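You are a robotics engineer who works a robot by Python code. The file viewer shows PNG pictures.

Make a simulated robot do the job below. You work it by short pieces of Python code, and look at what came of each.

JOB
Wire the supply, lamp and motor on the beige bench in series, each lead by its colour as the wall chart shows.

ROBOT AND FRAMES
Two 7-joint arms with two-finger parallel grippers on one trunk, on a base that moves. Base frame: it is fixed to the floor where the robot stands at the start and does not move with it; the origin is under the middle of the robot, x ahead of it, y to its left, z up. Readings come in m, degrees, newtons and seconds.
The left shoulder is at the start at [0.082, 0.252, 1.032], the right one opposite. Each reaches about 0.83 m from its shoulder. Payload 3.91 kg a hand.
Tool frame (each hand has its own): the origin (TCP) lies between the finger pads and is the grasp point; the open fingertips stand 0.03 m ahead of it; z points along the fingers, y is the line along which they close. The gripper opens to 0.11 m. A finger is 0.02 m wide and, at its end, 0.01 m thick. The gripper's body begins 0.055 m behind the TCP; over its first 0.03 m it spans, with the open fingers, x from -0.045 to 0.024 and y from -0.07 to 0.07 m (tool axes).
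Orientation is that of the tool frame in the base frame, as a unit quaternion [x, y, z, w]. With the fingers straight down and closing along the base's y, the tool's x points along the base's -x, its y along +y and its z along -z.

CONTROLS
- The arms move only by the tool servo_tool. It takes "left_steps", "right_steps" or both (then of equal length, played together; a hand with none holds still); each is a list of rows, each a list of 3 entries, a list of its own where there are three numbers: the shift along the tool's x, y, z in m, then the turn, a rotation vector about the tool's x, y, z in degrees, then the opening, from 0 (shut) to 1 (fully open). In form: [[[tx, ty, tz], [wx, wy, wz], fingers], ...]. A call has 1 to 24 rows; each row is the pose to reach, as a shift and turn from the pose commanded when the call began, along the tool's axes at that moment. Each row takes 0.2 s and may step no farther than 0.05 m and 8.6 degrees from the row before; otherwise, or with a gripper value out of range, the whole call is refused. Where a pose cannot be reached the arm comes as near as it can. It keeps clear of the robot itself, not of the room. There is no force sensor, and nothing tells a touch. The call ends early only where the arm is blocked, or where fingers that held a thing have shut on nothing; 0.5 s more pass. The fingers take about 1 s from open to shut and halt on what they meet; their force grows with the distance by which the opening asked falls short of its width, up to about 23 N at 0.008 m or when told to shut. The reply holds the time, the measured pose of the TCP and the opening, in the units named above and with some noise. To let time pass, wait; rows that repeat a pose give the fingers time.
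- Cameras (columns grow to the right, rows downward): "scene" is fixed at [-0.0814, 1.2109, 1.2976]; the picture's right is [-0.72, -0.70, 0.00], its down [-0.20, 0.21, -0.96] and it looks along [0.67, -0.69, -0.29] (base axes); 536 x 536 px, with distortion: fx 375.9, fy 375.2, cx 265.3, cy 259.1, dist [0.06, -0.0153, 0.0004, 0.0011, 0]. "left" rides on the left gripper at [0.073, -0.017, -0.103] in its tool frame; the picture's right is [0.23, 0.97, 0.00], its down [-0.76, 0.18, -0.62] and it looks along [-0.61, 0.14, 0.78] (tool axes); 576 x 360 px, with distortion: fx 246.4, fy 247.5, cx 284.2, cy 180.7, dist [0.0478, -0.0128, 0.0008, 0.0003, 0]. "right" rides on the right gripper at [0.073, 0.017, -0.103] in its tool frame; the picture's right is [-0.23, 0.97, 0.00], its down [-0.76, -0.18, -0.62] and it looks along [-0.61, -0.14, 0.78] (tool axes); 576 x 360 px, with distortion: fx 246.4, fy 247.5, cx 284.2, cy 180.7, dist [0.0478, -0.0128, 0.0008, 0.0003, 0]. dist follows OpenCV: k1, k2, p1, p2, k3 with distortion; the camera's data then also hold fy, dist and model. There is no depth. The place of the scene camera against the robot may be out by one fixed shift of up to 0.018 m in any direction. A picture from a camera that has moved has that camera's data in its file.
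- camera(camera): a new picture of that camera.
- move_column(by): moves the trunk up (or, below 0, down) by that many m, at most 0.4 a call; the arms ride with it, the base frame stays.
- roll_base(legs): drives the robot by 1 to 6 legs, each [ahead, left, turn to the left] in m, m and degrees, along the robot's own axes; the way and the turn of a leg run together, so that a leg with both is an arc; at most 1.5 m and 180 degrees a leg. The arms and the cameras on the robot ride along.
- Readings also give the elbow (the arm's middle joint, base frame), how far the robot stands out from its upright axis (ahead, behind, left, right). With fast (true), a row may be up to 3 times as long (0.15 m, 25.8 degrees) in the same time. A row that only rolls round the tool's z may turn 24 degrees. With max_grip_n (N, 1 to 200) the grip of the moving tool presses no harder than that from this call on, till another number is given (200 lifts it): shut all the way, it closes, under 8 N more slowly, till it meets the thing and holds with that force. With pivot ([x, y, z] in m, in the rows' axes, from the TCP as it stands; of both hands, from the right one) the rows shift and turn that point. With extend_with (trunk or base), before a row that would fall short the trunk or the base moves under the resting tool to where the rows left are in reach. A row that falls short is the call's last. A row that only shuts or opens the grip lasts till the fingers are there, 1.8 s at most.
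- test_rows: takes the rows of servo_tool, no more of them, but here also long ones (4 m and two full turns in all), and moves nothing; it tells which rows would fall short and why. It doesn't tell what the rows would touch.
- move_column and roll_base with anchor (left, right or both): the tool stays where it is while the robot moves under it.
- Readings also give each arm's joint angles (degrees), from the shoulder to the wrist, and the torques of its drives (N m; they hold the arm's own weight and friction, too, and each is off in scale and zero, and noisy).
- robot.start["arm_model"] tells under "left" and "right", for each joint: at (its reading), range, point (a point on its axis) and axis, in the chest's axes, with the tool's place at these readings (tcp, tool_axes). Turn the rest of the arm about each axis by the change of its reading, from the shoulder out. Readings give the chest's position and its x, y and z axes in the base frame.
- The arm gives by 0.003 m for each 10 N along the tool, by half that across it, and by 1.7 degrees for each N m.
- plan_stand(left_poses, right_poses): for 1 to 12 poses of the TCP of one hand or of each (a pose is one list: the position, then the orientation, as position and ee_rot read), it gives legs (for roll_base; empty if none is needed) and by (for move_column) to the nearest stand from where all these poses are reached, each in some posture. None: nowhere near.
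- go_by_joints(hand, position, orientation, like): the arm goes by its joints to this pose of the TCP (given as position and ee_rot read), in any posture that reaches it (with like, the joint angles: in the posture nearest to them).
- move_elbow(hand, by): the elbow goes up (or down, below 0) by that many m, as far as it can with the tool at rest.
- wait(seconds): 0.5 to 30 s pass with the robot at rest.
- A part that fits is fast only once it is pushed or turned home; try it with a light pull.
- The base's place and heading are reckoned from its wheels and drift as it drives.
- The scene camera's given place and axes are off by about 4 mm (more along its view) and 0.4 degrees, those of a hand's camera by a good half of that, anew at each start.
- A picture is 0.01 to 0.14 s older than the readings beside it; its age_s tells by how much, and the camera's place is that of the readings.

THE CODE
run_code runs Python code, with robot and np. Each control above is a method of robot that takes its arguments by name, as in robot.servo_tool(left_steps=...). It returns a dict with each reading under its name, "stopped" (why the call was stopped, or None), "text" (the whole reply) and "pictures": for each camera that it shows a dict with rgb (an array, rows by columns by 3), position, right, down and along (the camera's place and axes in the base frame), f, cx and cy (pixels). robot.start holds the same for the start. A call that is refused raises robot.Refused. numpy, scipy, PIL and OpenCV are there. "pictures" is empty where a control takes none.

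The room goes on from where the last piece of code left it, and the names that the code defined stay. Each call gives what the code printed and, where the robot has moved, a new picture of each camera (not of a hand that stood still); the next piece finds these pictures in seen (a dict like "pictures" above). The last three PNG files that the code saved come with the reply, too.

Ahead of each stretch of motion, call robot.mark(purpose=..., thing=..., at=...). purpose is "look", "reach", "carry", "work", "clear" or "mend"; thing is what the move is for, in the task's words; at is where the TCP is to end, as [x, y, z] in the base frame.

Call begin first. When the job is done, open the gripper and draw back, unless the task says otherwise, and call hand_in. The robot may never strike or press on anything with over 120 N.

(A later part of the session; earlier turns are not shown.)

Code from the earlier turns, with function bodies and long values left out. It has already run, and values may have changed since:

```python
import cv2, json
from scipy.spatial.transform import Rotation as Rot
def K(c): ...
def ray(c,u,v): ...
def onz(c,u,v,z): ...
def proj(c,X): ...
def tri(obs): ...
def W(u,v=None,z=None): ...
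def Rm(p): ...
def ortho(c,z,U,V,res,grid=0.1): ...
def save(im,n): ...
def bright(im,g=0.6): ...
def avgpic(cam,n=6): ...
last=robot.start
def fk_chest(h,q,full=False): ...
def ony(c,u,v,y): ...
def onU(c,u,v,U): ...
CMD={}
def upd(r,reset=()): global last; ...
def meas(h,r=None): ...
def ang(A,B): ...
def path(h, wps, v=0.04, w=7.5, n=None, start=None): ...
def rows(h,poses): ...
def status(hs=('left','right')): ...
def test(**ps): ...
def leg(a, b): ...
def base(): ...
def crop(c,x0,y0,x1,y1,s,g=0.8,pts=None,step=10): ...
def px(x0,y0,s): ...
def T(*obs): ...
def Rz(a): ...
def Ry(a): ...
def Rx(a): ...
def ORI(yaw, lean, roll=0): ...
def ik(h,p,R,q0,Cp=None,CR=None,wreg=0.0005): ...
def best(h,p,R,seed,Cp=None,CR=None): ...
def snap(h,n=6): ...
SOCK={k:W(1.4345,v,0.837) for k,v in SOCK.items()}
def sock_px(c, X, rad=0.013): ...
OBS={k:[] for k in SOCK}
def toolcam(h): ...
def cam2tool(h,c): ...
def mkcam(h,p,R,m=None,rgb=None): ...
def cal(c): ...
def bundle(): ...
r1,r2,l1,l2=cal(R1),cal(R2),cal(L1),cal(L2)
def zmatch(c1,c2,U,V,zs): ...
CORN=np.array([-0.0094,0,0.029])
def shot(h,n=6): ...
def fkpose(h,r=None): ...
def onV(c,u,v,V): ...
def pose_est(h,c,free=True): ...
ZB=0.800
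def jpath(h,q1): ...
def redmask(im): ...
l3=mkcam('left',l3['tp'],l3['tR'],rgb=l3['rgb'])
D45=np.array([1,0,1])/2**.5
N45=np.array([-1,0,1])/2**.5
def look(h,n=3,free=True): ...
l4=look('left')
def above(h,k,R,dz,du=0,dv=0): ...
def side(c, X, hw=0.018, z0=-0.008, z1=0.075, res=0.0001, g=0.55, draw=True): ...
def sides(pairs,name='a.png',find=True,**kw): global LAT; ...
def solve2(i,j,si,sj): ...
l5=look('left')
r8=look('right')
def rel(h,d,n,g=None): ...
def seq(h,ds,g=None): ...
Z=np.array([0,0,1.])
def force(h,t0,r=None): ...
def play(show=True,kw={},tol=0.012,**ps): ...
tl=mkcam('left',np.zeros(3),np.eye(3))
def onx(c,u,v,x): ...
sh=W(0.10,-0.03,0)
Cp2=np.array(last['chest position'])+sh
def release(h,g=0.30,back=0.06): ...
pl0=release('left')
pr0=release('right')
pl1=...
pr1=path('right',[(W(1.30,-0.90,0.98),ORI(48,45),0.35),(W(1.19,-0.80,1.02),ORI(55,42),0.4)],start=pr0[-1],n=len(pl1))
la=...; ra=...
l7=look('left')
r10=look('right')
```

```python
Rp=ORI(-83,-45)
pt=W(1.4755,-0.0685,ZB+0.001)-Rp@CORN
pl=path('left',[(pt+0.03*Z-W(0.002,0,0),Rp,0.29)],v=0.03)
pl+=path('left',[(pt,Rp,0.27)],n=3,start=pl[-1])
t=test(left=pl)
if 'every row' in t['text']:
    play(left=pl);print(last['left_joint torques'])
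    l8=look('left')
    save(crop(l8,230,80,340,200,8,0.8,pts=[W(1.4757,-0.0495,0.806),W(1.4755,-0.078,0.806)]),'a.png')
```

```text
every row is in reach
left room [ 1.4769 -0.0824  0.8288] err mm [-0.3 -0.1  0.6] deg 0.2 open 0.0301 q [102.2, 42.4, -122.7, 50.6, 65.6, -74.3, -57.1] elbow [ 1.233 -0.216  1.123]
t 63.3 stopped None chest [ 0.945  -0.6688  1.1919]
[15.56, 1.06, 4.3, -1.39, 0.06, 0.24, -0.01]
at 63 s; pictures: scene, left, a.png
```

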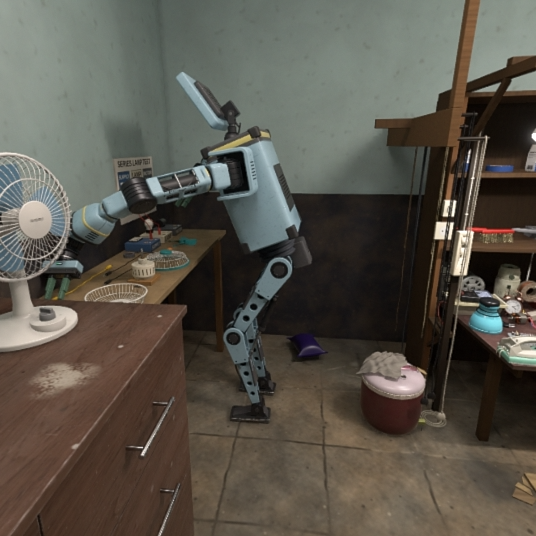

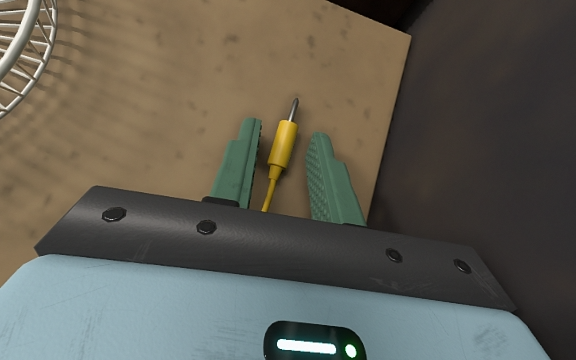

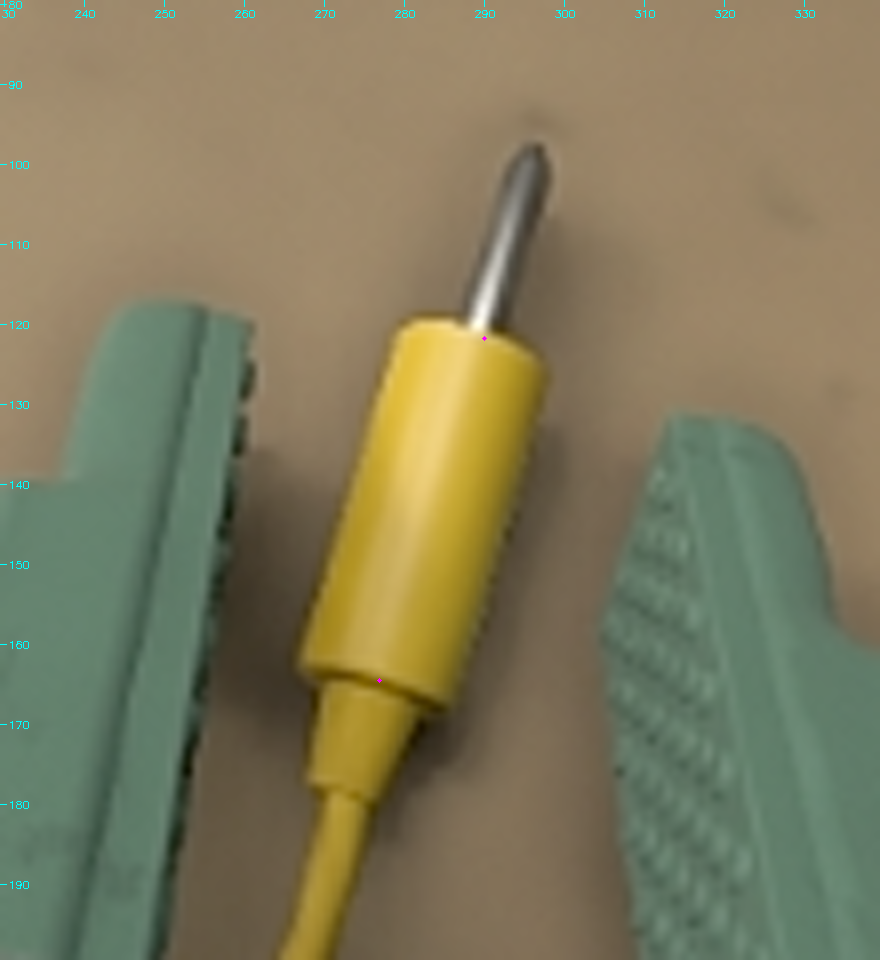

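```python
def smooth(h,ps,wts=(0.7,1,1,1,1,0.7),start=None):
    wts=np.array(wts,float);wts/=wts.sum();m=len(wts)
    ext=[tuple(start or CMD[h])]*(m-1)+list(ps)+[ps[-1]]*(m-1);out=[]
    for i in range(len(ps)+m-1):
        s=ext[i:i+m]
        out.append((wts@np.array([x[0] for x in s]),Rot.from_matrix([x[1] for x in s]).mean(wts).as_matrix(),float(wts@[x[2] for x in s])))
    return out
play(left=[(pt,Rp,0.0)])
l9=look('left')
save(crop(l9,230,80,340,200,8,0.8),'a.png')
if 0.0095<last['left_opening']<0.0125:
    pl=smooth('left',path('left',[(W(1.46,-0.10,0.89),ORI(-83,-43),0),(W(1.44,-0.20,1.04),ORI(-82,-25),0),(W(1.43,-0.33,1.14),ORI(-78,-8),0),(W(1.41,-0.40,1.23),ORI(-74,2),0),(W(1.32,-0.66,1.25),ORI(-60,6),0)],v=0.046))
    print(len(pl));t=test(left=pl)
    if 'every row' in t['text']:
        robot.mark(purpose='carry',thing='yellow lead',at=pl[-1][0].tolist())
        play(left=pl)
```

```text
left room [ 1.477  -0.0828  0.8285] err mm [-0.2 -0.6  0.3] deg 0.3 open 0.0112 q [102.2, 42.3, -122.8, 50.6, 65.5, -74.5, -56.9] elbow [ 1.232 -0.22   1.126]
t 64.0 stopped None chest [ 0.945  -0.6689  1.1918]
24
every row is in reach
left room [ 1.322  -0.6619  1.249 ] err mm [ 2.  -1.9 -1. ] deg 0.4 open 0.0114 q [148.2, 18.1, -90.9, 93.9, 123.8, -91.9, 19.7] elbow [ 1.234 -0.35   1.381]
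t 69.1 stopped None chest [ 0.9442 -0.6683  1.1927]
at 69 s; pictures: scene, left, a.png
```

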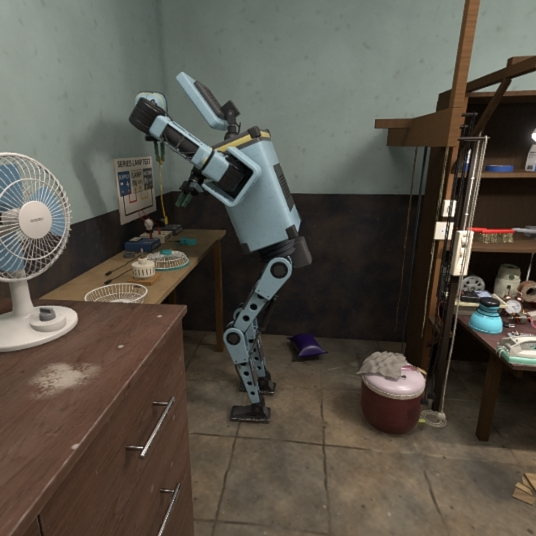

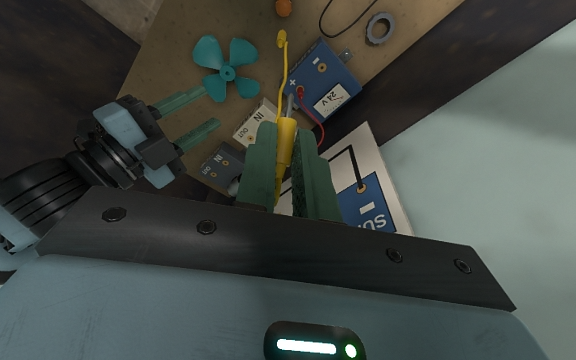

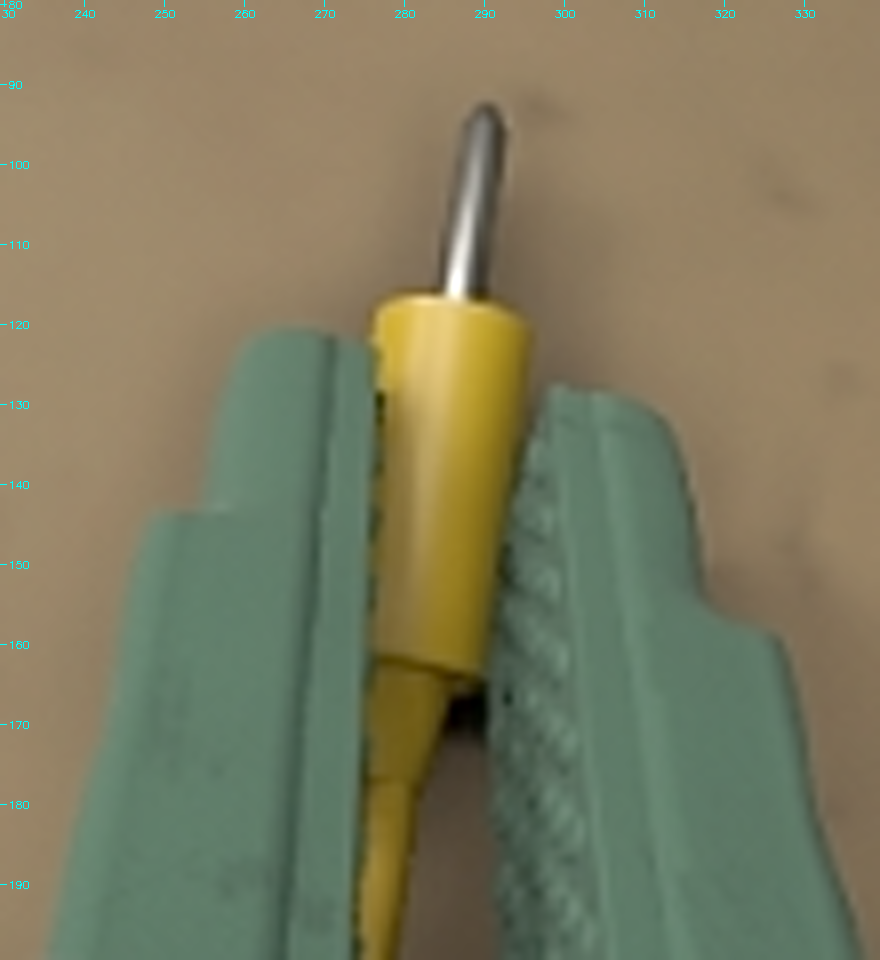

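```python
def ymask(im):
    im=im.astype(float);return (im[...,2]<0.42*im[...,0])&(im[...,1]>0.68*im[...,0])&(im[...,0]>70)
def track(n=12):
    out=[]
    for i in range(n):
        c=robot.camera(camera='left')['pictures']['left']
        m=ymask(c['rgb'][5:85,230:340]);m=cv2.morphologyEx(m.astype(np.uint8),cv2.MORPH_OPEN,np.ones((5,5)));ys,xs=np.nonzero(m)
        out.append((xs.mean()+230,ys.mean()+5))
    return np.array(out)
print(track().round(1).T)
k=px(230,80,8)
for p in [(487,102),(451,315),(410,675)]:
    X=onz(l9,*k(*p),ZB+0.0065);print(Rm(X),l9['tR'].T@(X-l9['tp']))
```

```text
code38:9: RuntimeWarning: Mean of empty slice.
  out.append((xs.mean()+230,ys.mean()+5))
numpy/_core/_methods.py:144: RuntimeWarning: invalid value encountered in scalar divide
  ret = ret.dtype.type(ret / rcount)
[[271.7 281.4 287.3 295.2 299.1 299.5 297.1 294.6   nan   nan   nan 268.3]
 [ 36.   33.1  34.9  43.3  54.6  63.6  77.1  81.6   nan   nan   nan  79.9]]
[ 1.4706 -0.0315  0.8065] [ 0.0207 -0.0007  0.0521]
[ 1.4728 -0.049   0.8065] [ 0.0083 -0.0008  0.0396]
[ 1.4778 -0.0773  0.8065] [-0.0119  0.0007  0.0192]
at 74 s; pictures: none, as the robot has not moved
```

```python
upd(robot.wait(seconds=5))
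tr=track(14);print(tr.round(1).T)
```

```text
[[284.7 288.4 290.9 292.  290.9 289.2 285.5 282.3 277.9 274.2 271.4 271.  271.5 272.9]
 [ 56.5  65.4  73.   77.   80.6  81.1  79.1  75.7  69.3  60.2  51.6  50.8  50.3  42.4]]
at 84 s; pictures: scene
```

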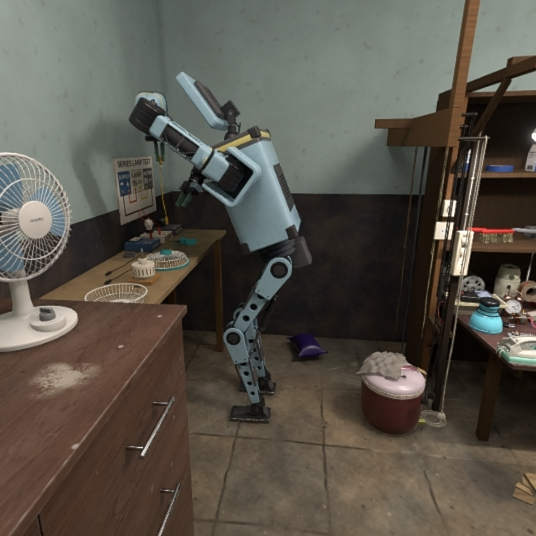

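```python
upd(robot.wait(seconds=12))
tr=track(14);print(tr.round(1).T)
```

```text
[[280.8 280.7 280.7 280.7 280.7 280.7 280.7 280.7 280.8 280.7 280.7 280.8 280.7 280.7]
 [ 62.2  62.1  61.8  61.8  62.1  62.1  61.8  61.8  62.1  62.1  62.1  62.1  61.8  61.8]]
at 100 s; pictures: scene
```

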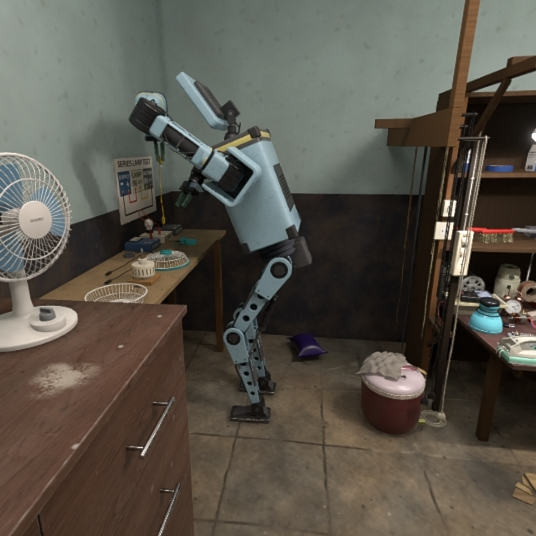

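```python
l10=look('left');r11=look('right')
print(proj(r11,W(1.35,-0.71,0.945)))
save(crop(l10,240,30,330,130,9,0.8),'a.png');save(crop(r11,250,80,340,180,9,0.6),'b.png')
```

```text
[[311.1927 122.8019]]
at 100 s; pictures: a.png, b.png
```

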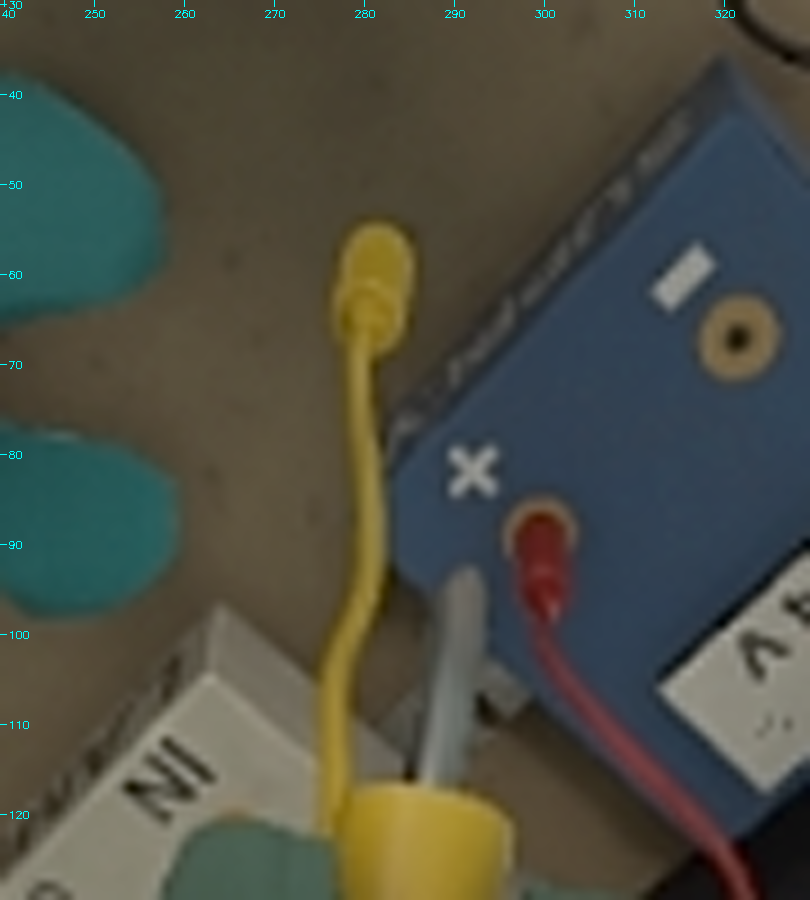

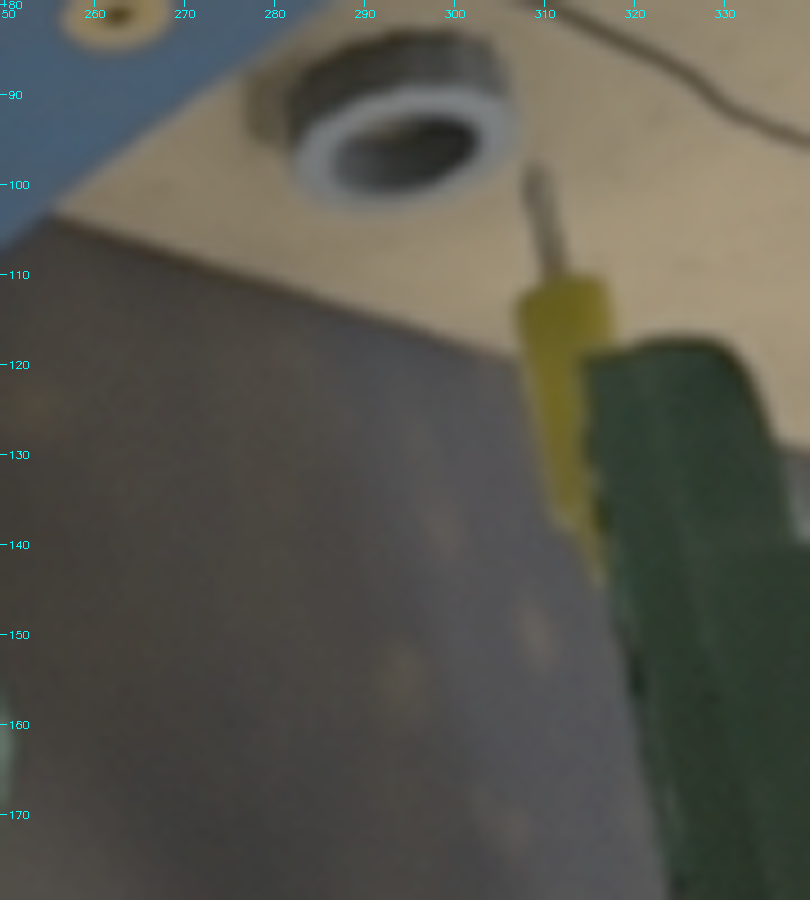

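```python
ka=px(240,30,9);kb=px(250,80,9)
F,e=T((l10,ka(379,258)),(r11,kb(561,298)));B,e2=T((l10,ka(369,318)),(r11,kb(601,508)));ax=(F-B)/np.linalg.norm(F-B);print(F,e,B,e2,np.linalg.norm(F-B),ax)
def align(a,b):
    v=np.cross(a,b);s=np.linalg.norm(v);return Rot.from_rotvec(v/s*np.arctan2(s,a@b)).as_matrix() if s>1e-9 else np.eye(3)
axm=W(0.6*ax+0.4*np.array([0,0,-1]));axm/=np.linalg.norm(axm)
RR=ORI(55,45);RL=ORI(-30,45)
Rg=align(-Z,axm)@RR
Fw=W((F+B)/2)+axm*0.0143
pg=Fw-Rg@(0.034*D45+0.014*N45)
pr=path('right',[(pg-Rg@N45*0.05+[0,0,0.018],Rg,0.38),(pg,Rg,0.36)],v=0.025)
TIP={'left':np.array([0.0207,0,0.0521]),'right':0.0515*D45+0.014*N45}
t=test(right=pr)
if 'every row' in t['text'] and abs(ax[2])>0.98:
    robot.mark(purpose='reach',thing='yellow lead, hanging plug',at=pg.tolist())
    play(right=pr)
    l11=look('left');r12=look('right')
    save(crop(r12,230,80,340,200,8,0.6,pts=[Fw,Fw-axm*0.029,Fw+axm*0.017]),'a.png');save(crop(l11,240,20,340,120,9,0.7),'b.png')
    pl=path('left',[(W(1.36,-0.80,1.08),ORI(-40,32),0),(above('left','lo',RL,0.08,-0.008,0.0),RL,0)],n=13)
    pl+=path('left',[(above('left','lo',RL,0.012),RL,0)],n=4,start=pl[-1])
    pr=path('right',[(W(1.38,-0.94,0.975),RR,0),(above('right','mi',RR,0.08,-0.008,-0.02),RR,0)],n=13,start=(pg,Rg,0))
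    pr+=path('right',[(above('right','mi',RR,0.012),RR,0)],n=4,start=pr[-1])
    t=test(left=pl,right=pr)
```

```text
[ 1.3481 -0.7073  0.9332] [0.0005, 0.0005] [ 1.3476 -0.708   0.9603] [0.0003, 0.0003] 0.027120509504999783 [ 0.0188  0.0233 -0.9996]
every row is in reach
right room [ 1.3421 -0.72    0.9671] err mm [ 2.5 -0.6  0.9] deg 0.3 open 0.0391 q [104.9, 42.6, -99.3, 128.8, 46.2, -45.3, 45.2] elbow [ 1.213 -1.133  1.146]
t 102.2 stopped None chest [ 0.9451 -0.6694  1.1915]
every row is in reach
at 102 s; pictures: scene, right, a.png, b.png
```

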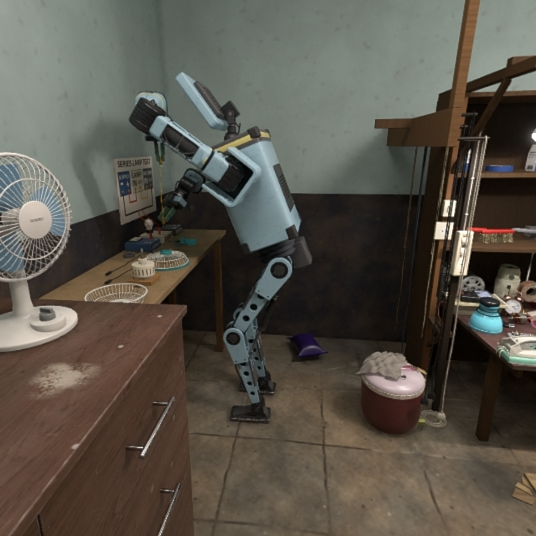

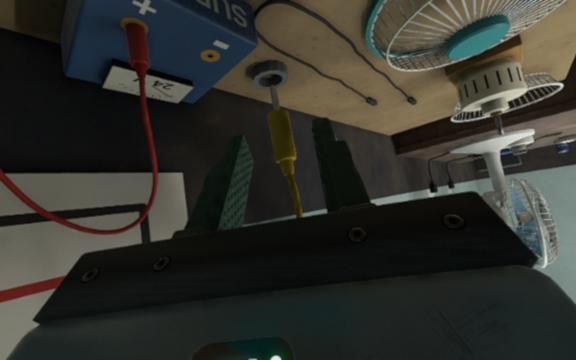

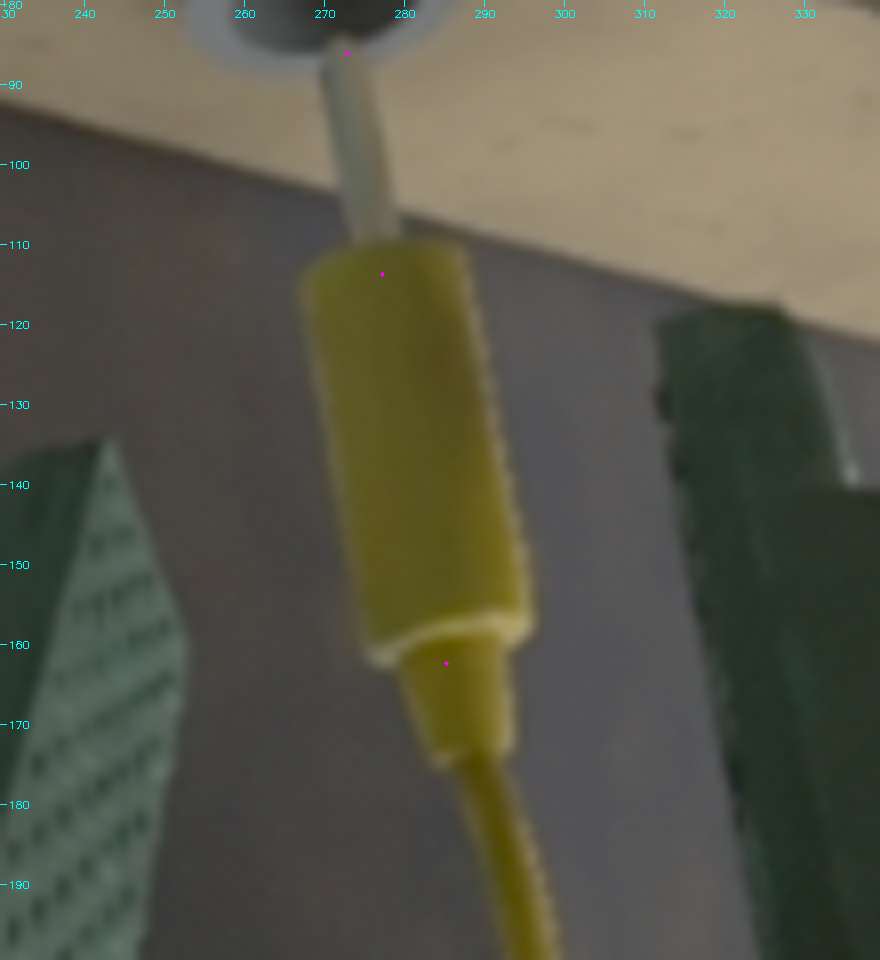

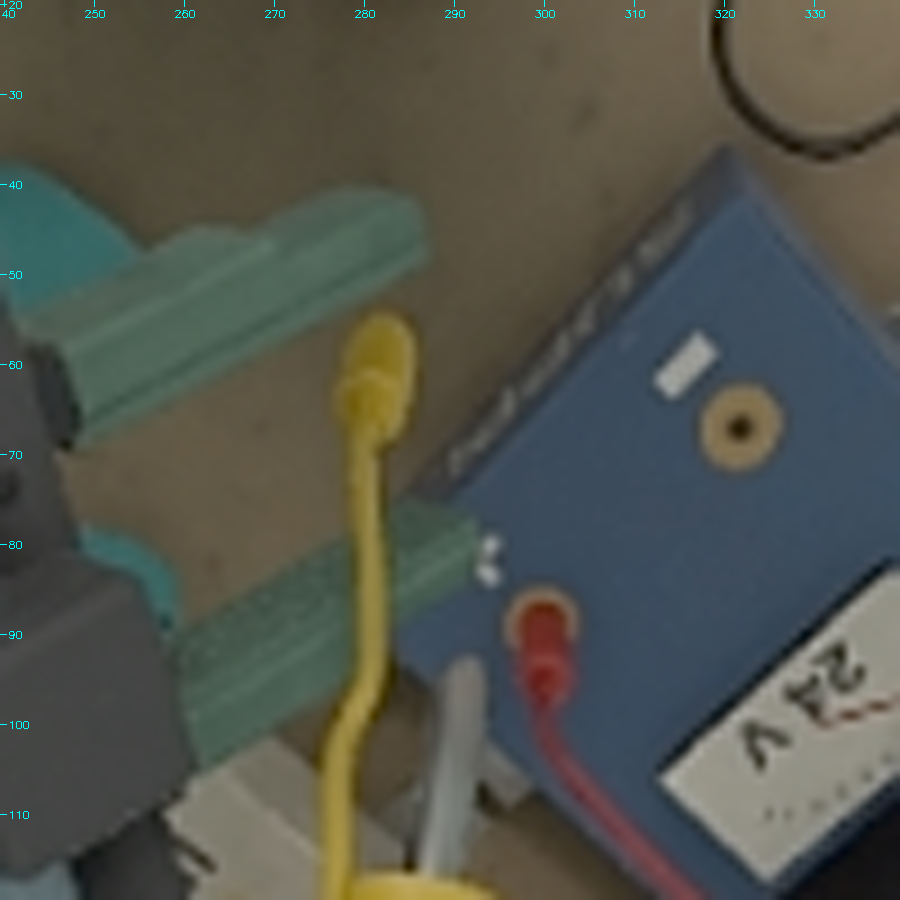

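```python
ds=[np.linalg.norm((a[0]+a[1]@(TIP['left']-0.054*D45))-(b_[0]+b_[1]@(TIP['right']-0.054*D45))) for a,b_ in zip([CMD['left']]+pl,[CMD['right']]+pr)];print(np.round(ds,3))
play(right=[(pg,Rg,0.0)])
if 0.009<last['right_opening']<0.0125 and max(ds)<=ds[0]+0.003:
    robot.mark(purpose='carry',thing='yellow lead to lamp OUT and motor IN',at=pr[-1][0].tolist())
    play(left=pl,right=pr)
    l12=look('left');r13=look('right')
    sides([(l12,'lo'),(r13,'lo'),(l12,'mi'),(r13,'mi')],z1=0.07)
```

```text
[0.271 0.26  0.238 0.216 0.195 0.176 0.159 0.144 0.133 0.126 0.123 0.123 0.126 0.129 0.126 0.119 0.113 0.109]
right room [ 1.3421 -0.7201  0.9671] err mm [ 2.4 -0.7  0.9] deg 0.2 open 0.011 q [104.9, 42.6, -99.3, 128.8, 46.2, -45.3, 45.3] elbow [ 1.213 -1.133  1.146]
t 103.0 stopped None chest [ 0.9452 -0.6694  1.1915]
left room [ 1.4169 -0.9071  0.9037] err mm [ 0.6 -0.4 -0.4] deg 0.1 open 0.0114 q [96.0, -14.4, -98.3, 71.5, 33.2, -62.7, 74.1] elbow [ 1.267 -0.537  1.093]
right room [ 1.4303 -1.041   0.9028] err mm [ 2.7 -2.3 -1.3] deg 0.3 open 0.011 q [104.1, 70.9, -105.3, 93.6, 127.2, -35.3, -60.5] elbow [ 1.081 -1.23   1.157]
t 107.7 stopped None chest [ 0.9453 -0.6695  1.191 ]
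left lo seen-model mm [ 0.1 -0.8  0. ] 0.0083 True
right lo seen-model mm [-0.6 -0.3  0. ] 0.0084 True
left mi seen-model mm [ 0.3 -1.3  0. ] 0.0086 True
right mi seen-model mm [-0.7 -0.7  0. ] 0.0084 True
at 108 s; pictures: scene, right, left, a.png
```

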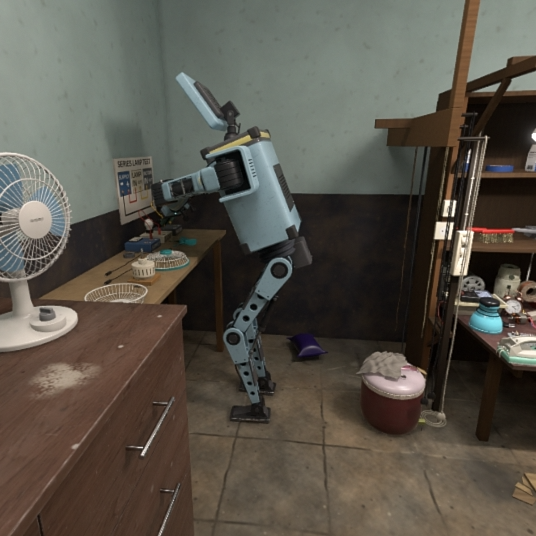

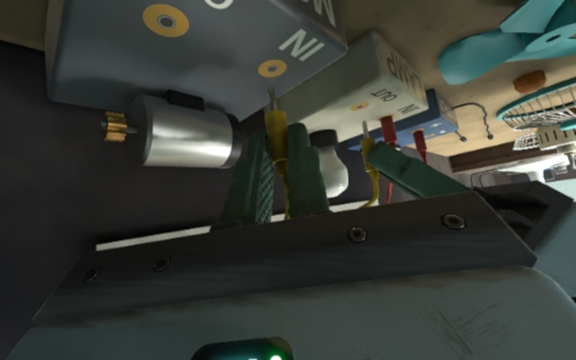

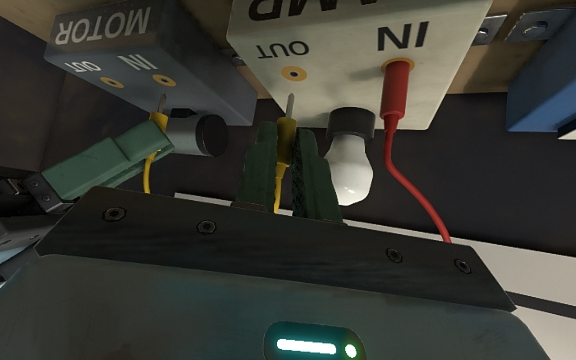

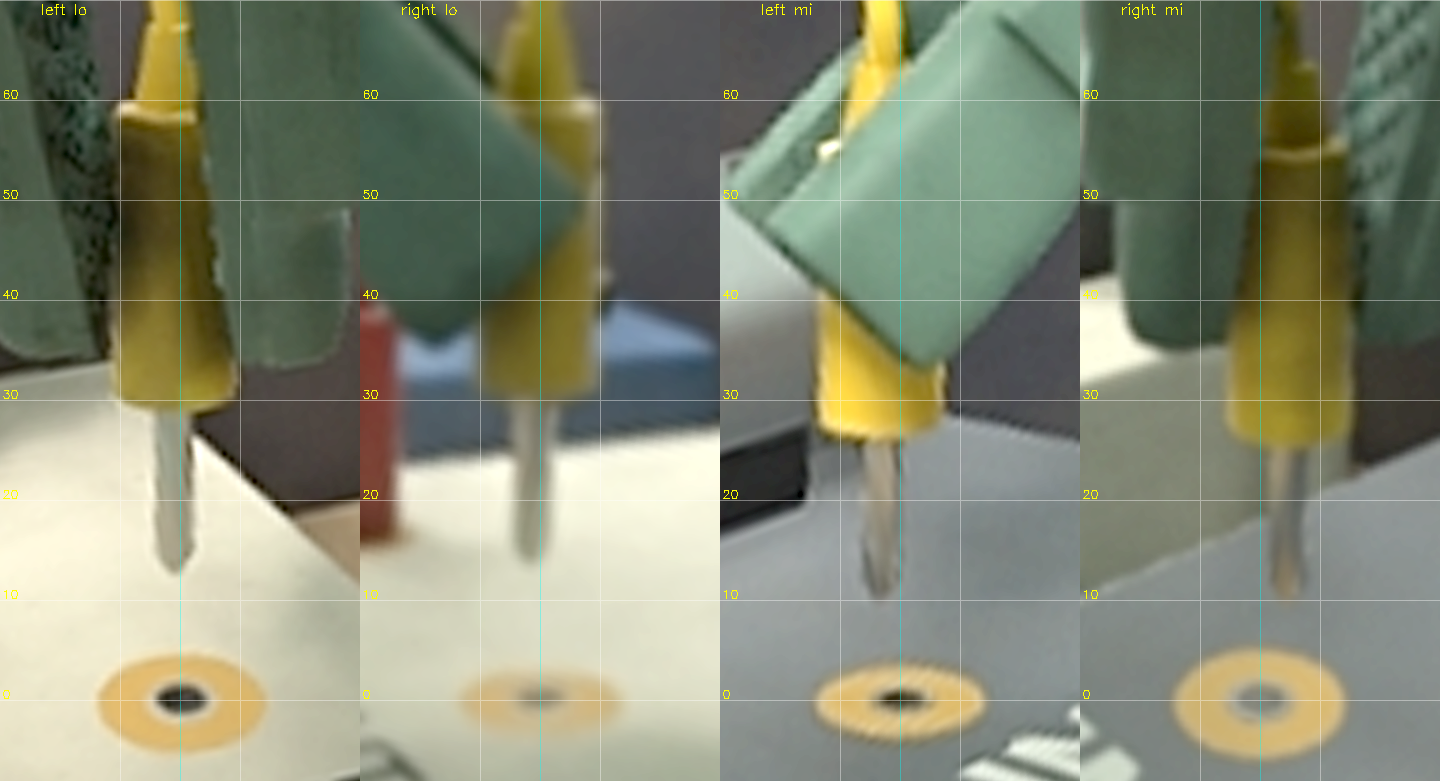

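```python
def terr(h,c): return pose_est(h,c['raw'],False)[0]-CMD[h][0]
ol=solve2(0,1,-0.0006,-0.0009);orr=solve2(2,3,-0.002,0.0027)
el_,er_=terr('left',l12),terr('right',r13);print(Rm(ol),Rm(el_),Rm(orr),Rm(er_))
XY=np.array([1,1,0.])
dl=-(ol-0.7*el_)*XY;dr=-(orr-0.7*er_)*XY
robot.mark(purpose='work',thing='yellow lead into lamp OUT and motor IN',at=(CMD['right'][0]+dr-[0,0,0.029]).tolist())
play(left=rel('left',dl-0.012*Z,3),right=rel('right',dr-0.010*Z,3))
T0={h:np.array(last[h+'_joint torques']) for h in CMD}
l12=look('left');r13=look('right')
sides([(l12,'lo'),(r13,'lo'),(l12,'mi'),(r13,'mi')],z1=0.055)
```

```text
[-0.0006  0.0009  0.    ] [ 0.0005 -0.0006  0.0007] [ 0.0031 -0.0006  0.    ] [ 0.0031 -0.0021 -0.0016]
left room [ 1.4194 -0.9079  0.8917] err mm [ 2.2  0.  -0.4] deg 0.3 open 0.0114 q [94.5, -14.9, -98.9, 69.5, 32.2, -61.3, 73.9] elbow [ 1.269 -0.54   1.086]
right room [ 1.4287 -1.0404  0.8963] err mm [ 2.  -0.8  2.2] deg 0.3 open 0.011 q [102.8, 70.7, -105.0, 93.2, 127.6, -34.7, -61.6] elbow [ 1.081 -1.232  1.154]
t 108.9 stopped None chest [ 0.9454 -0.6694  1.191 ]
left lo seen-model mm [-0.6 -0.7  0. ] 0.0072 False
right lo seen-model mm [-4.7  1.8  0. ] 0.0053 False
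left mi seen-model mm [ 0.6 -3.2  0. ] 0.0091 True
right mi seen-model mm [-0.4 -0.5  0. ] 0.0087 True
at 109 s; pictures: scene, right, left, a.png
```

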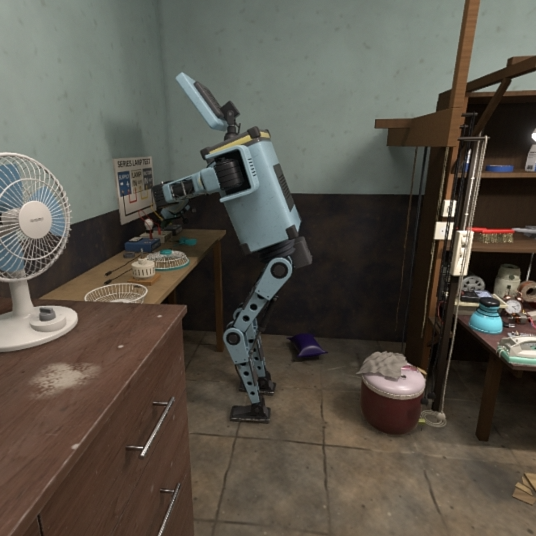

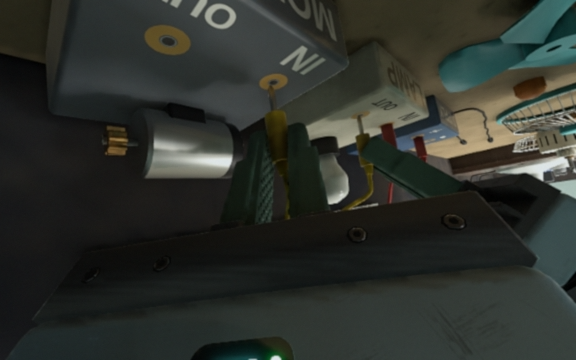

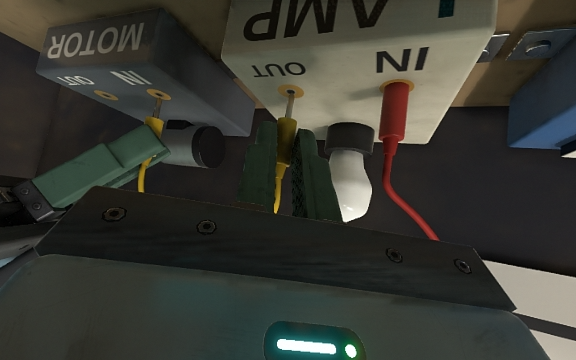

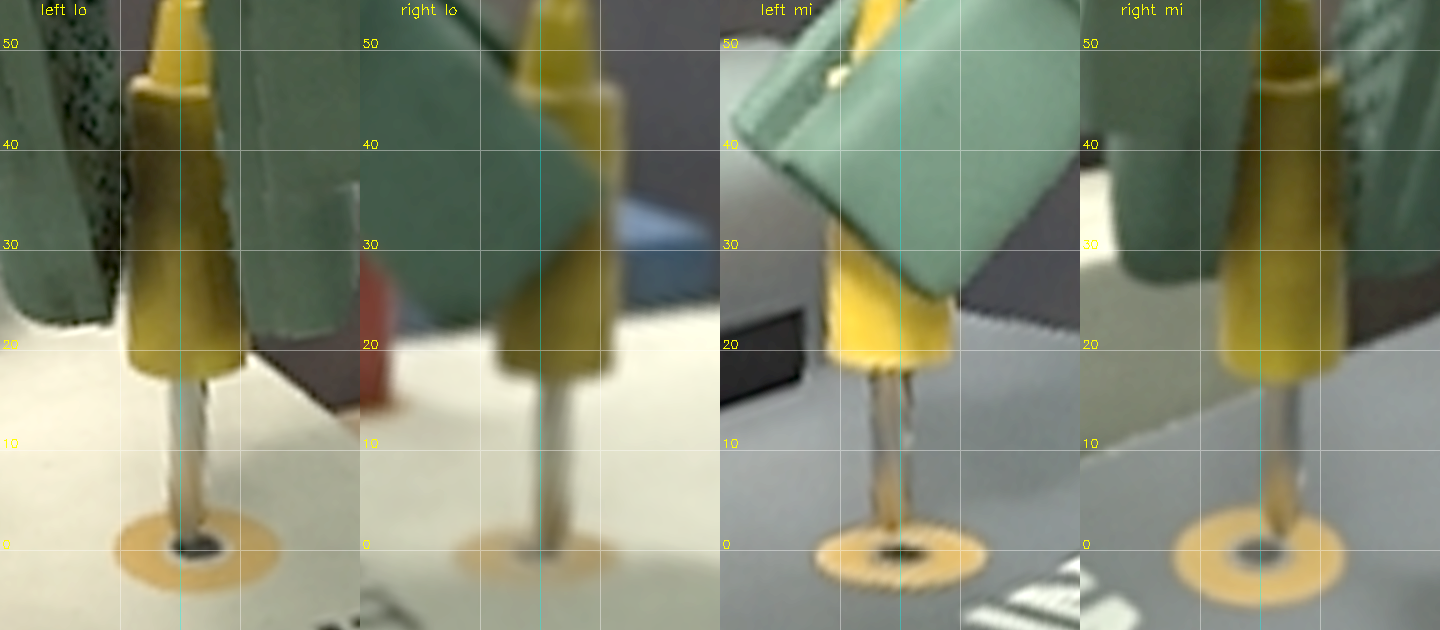

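```python
dl=-0.8*solve2(0,1,-0.0010,0.0012);dr=-0.9*solve2(2,3,-0.0011,0.0023);print(Rm(dl),Rm(dr))
play(left=seq('left',[dl,dl-0.003*Z,dl-0.007*Z]),right=seq('right',[dr,dr-0.003*Z,dr-0.007*Z]))
for h in CMD: print(h,force(h,T0[h]))
l12=look('left');r13=look('right')
sides([(l12,'lo'),(r13,'lo'),(l12,'mi'),(r13,'mi')],z1=0.05,find=False)
```

```text
[-0.0012 -0.0004  0.    ] [-0.002   0.0009  0.    ]
left room [ 1.4158 -0.9078  0.8848] err mm [-0.2  0.6 -0.3] deg 0.1 open 0.0114 q [93.8, -15.0, -99.2, 69.0, 31.5, -60.9, 74.1] elbow [ 1.265 -0.542  1.081]
right room [ 1.4279 -1.0399  0.888 ] err mm [ 3.2 -1.2  0.9] deg 0.3 open 0.011 q [101.7, 70.5, -104.8, 93.2, 127.8, -33.8, -62.2] elbow [ 1.082 -1.229  1.15 ]
t 109.8 stopped None chest [ 0.945  -0.6693  1.1911]
left [ 1.4 -0.1 -2. ]
right [-0.8  0.1 -0.5]
at 110 s; pictures: scene, right, left, a.png
```

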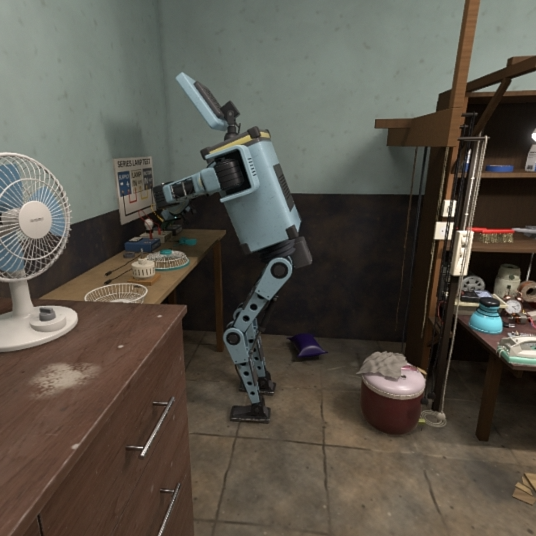

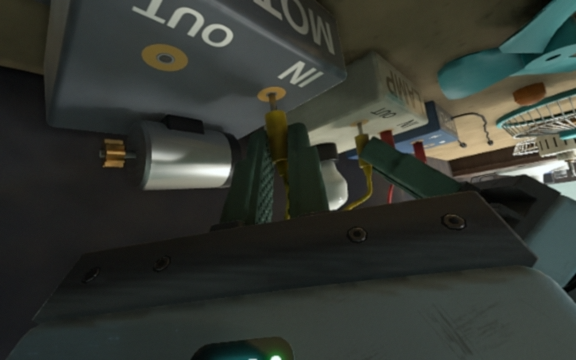

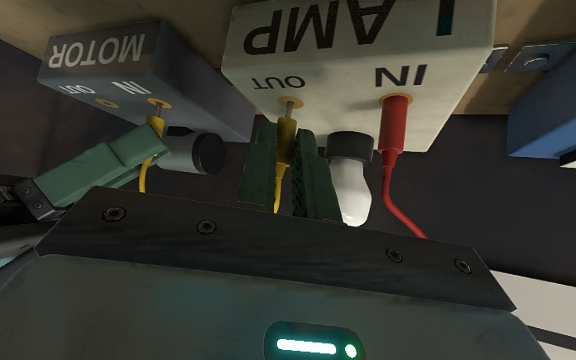

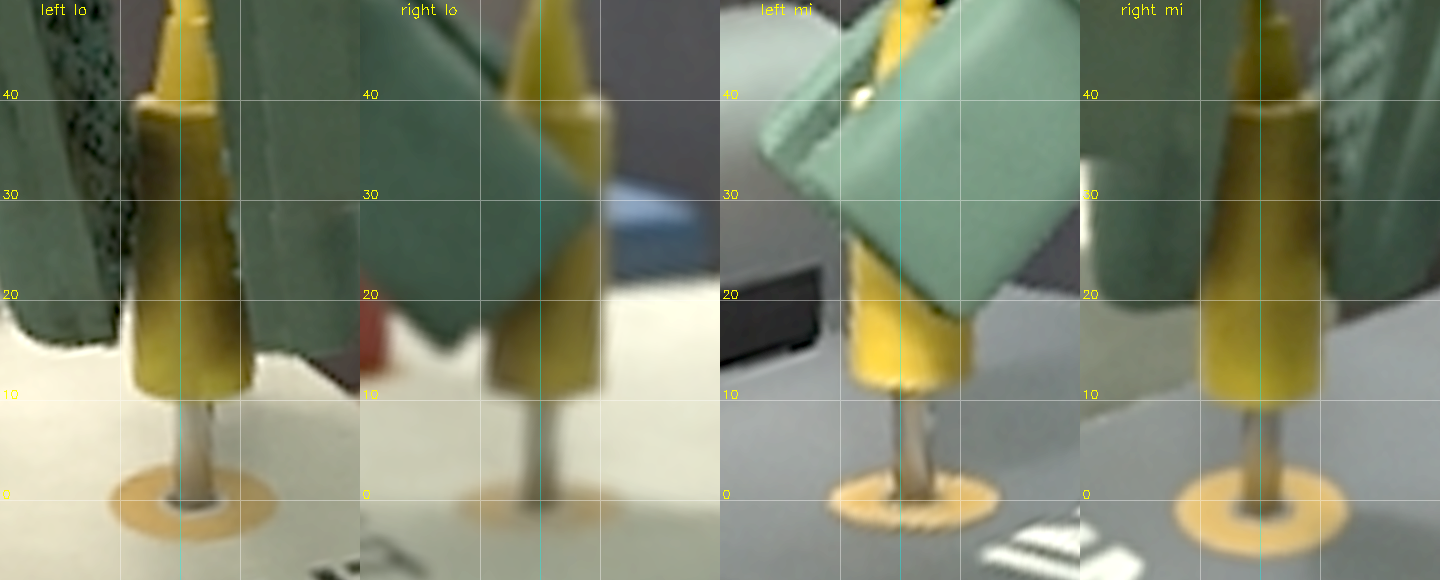

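```python
st=[-d*Z for d in (0.004,0.009,0.013,0.017,0.020)]
play(tol=0.02,left=seq('left',st),right=seq('right',st))
for h in CMD: print(h,force(h,T0[h]))
l12=look('left',free=False);r13=look('right',free=False)
sides([(l12,'lo'),(r13,'lo'),(l12,'mi'),(r13,'mi')],z1=0.045,find=False)
```

```text
left room [ 1.4166 -0.9089  0.873 ] err mm [ 0.6 -0.6  7.9] deg 0.8 open 0.0114 q [92.3, -15.5, -100.9, 67.4, 29.4, -58.9, 75.7] elbow [ 1.26  -0.545  1.078]
right room [ 1.4266 -1.0388  0.8754] err mm [ 1.9 -0.1  8.3] deg 0.5 open 0.011 q [98.5, 69.6, -103.7, 91.5, 129.5, -32.2, -65.2] elbow [ 1.085 -1.227  1.143]
t 111.1 stopped None chest [ 0.9432 -0.6677  1.1939]
left [ -1.1   0.1 -16.2]
right [ -0.6   2.2 -13.3]
at 111 s; pictures: scene, right, left, a.png
```

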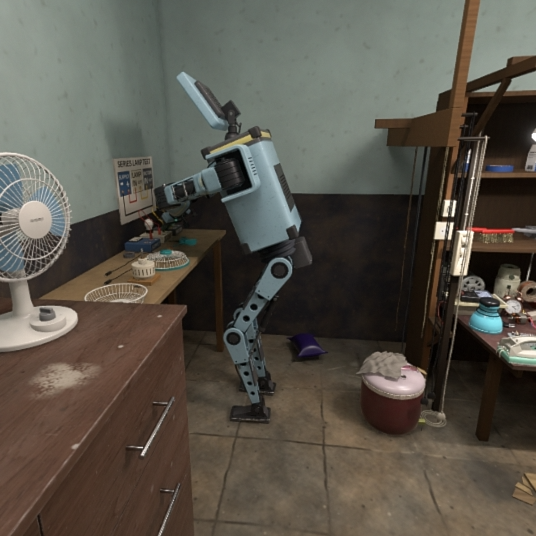

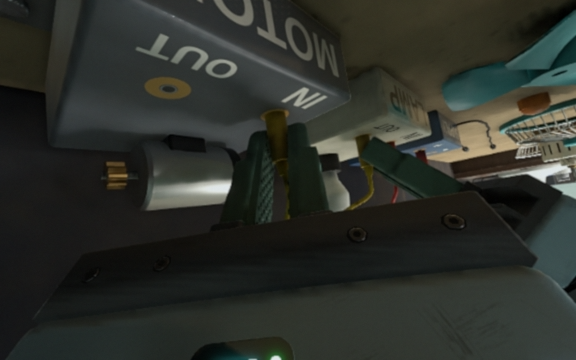

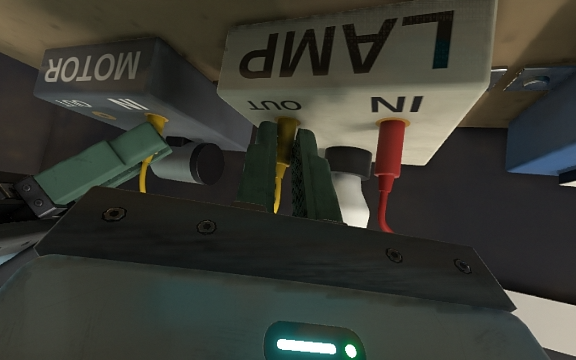

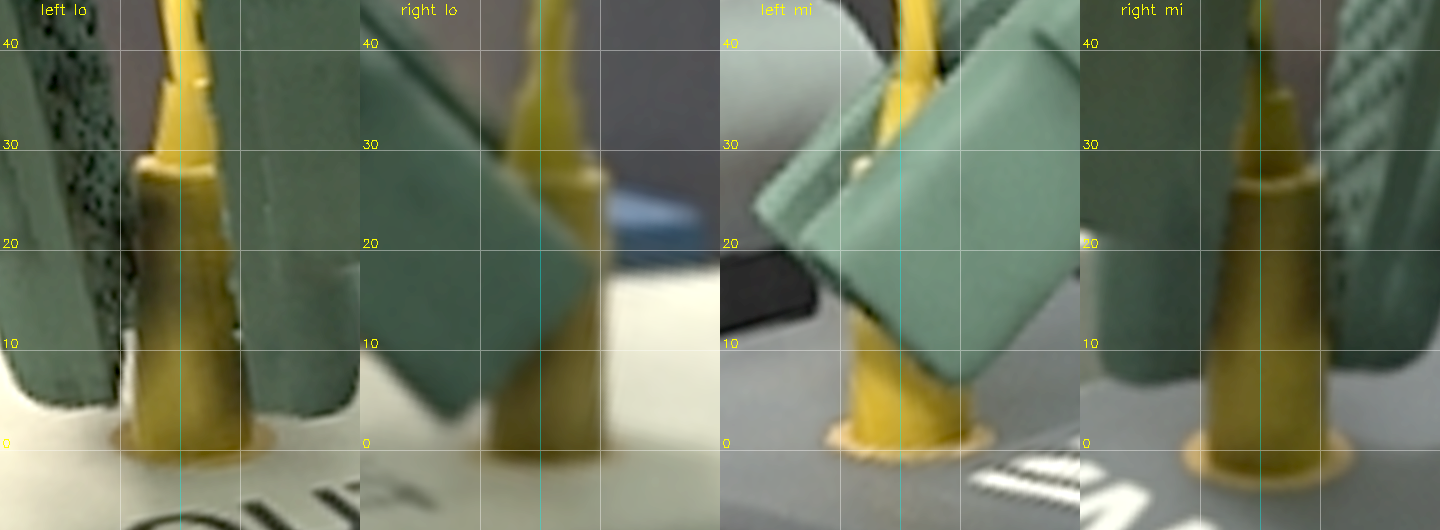

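```python
robot.mark(purpose='work',thing='yellow lead, light pull on both plugs',at=meas('right')[0].tolist())
st=[d*Z for d in (0.006,0.0105)]
play(tol=0.02,left=seq('left',st),right=seq('right',st))
for h in CMD: print(h,force(h,T0[h]))
l12=look('left',free=False);r13=look('right',free=False)
sides([(l12,'lo'),(r13,'lo'),(l12,'mi'),(r13,'mi')],z1=0.045,find=False)
for sh in (W(0.0,0.16,0),W(0.02,0.20,0),W(0.0,0.28,0)):
    Cp2=np.array(last['chest position'])+sh;print(Rm(sh))
    for h,n,p,R in [('left','B2',(1.389,-0.257,0.828),ORI(-90,-45)),('left','m',(1.42,-0.675,0.87),ORI(-45,45)),('left','watch',(1.38,-0.92,0.92),ORI(-65,45)),('right','B1',(1.436,-0.349,0.828),ORI(-88,-45)),('right','B2',(1.389,-0.257,0.828),ORI(-88,-45)),('right','mo',(1.42,-1.09,0.87),ORI(10,45))]:
        print(h,n,*best(h,W(p),R,[90,30,-90,80,70,-60,0],Cp2))
save(bright(ortho(r12,0.804,(1.15,1.6),(-0.75,-0.1),0.0006,0.05),0.7),'b.png')
```

```text
left room [ 1.4171 -0.9082  0.8729] err mm [ 1.   0.1 -2.7] deg 0.3 open 0.0114 q [92.8, -15.1, -100.2, 68.1, 30.9, -59.6, 74.7] elbow [ 1.263 -0.545  1.076]
right room [ 1.427  -1.0386  0.8755] err mm [ 2.3  0.1 -2.1] deg 0.5 open 0.011 q [99.4, 70.0, -104.1, 92.5, 127.9, -32.5, -63.4] elbow [ 1.083 -1.229  1.146]
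t 112.0 stopped None chest [ 0.9459 -0.6686  1.191 ]
left [2.2 2.4 3. ]
right [-4.2 -0.1  5.4]
[0.   0.16 0.  ]
left B2 [ 107.   23. -122.   91.   71.  -99.  -14.] 0.0 [ 1.29 -0.16  1.14]
left m [ 78.   3. -81.  86.  27. -58.  44.] 0.0 [ 1.25 -0.28  1.  ]
left watch [ 90. -23. -90.  56.  49. -35.  26.] 1.976 [ 1.24 -0.42  1.07]
right B1 [ 79.  -5. -75.  53.  88. -51. 127.] 0.0 [ 1.24 -0.71  1.01]
right B2 [ 80. -17. -80.  45.  86. -46. 134.] 0.001 [ 1.23 -0.64  1.02]
right mo [ 38.  77. -33.  84.  94. -29. -21.] 0.001 [ 1.   -1.08  1.1 ]
[0.02 0.2  0.  ]
left B2 [ 108.   17. -124.   92.   76.  -99.   -8.] 0.0 [ 1.32 -0.15  1.14]
left m [ 79.  -4. -84.  82.  25. -59.  48.] 0.0 [ 1.27 -0.28  1.01]
left watch [ 88. -23. -90.  59.  44. -34.  30.] 2.917 [ 1.26 -0.38  1.06]
right B1 [ 74.   4. -69.  67.  80. -55. 133.] 0.0 [ 1.25 -0.72  0.99]
right B2 [ 72.  -8. -73.  64.  71. -52. 142.] 0.0 [ 1.24 -0.66  0.98]
right mo [ 27.  77. -21.  79. 104. -32. -34.] 0.002 [ 1.   -1.04  1.1 ]
[0.   0.28 0.  ]
left B2 [ 105.    4. -122.   78.   81. -101.  -11.] 0.0 [ 1.3  -0.15  1.13]
left m [ 83. -20. -86.  56.  30. -50.  44.] 0.001 [ 1.23 -0.29  1.04]
left watch [ 87. -23. -90.  58.  43. -27.  30.] 5.183 [ 1.23 -0.3   1.06]
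right B1 [ 71.  12. -62.  71.  82. -61. 126.] 0.0 [ 1.22 -0.69  0.98]
right B2 [ 69.   3. -66.  73.  72. -58. 138.] 0.0 [ 1.21 -0.64  0.97]
right mo [ 50.  67. -28.  51. 110. -47. -56.] 0.002 [ 1.04 -0.94  1.07]
at 112 s; pictures: scene, a.png, b.png
```

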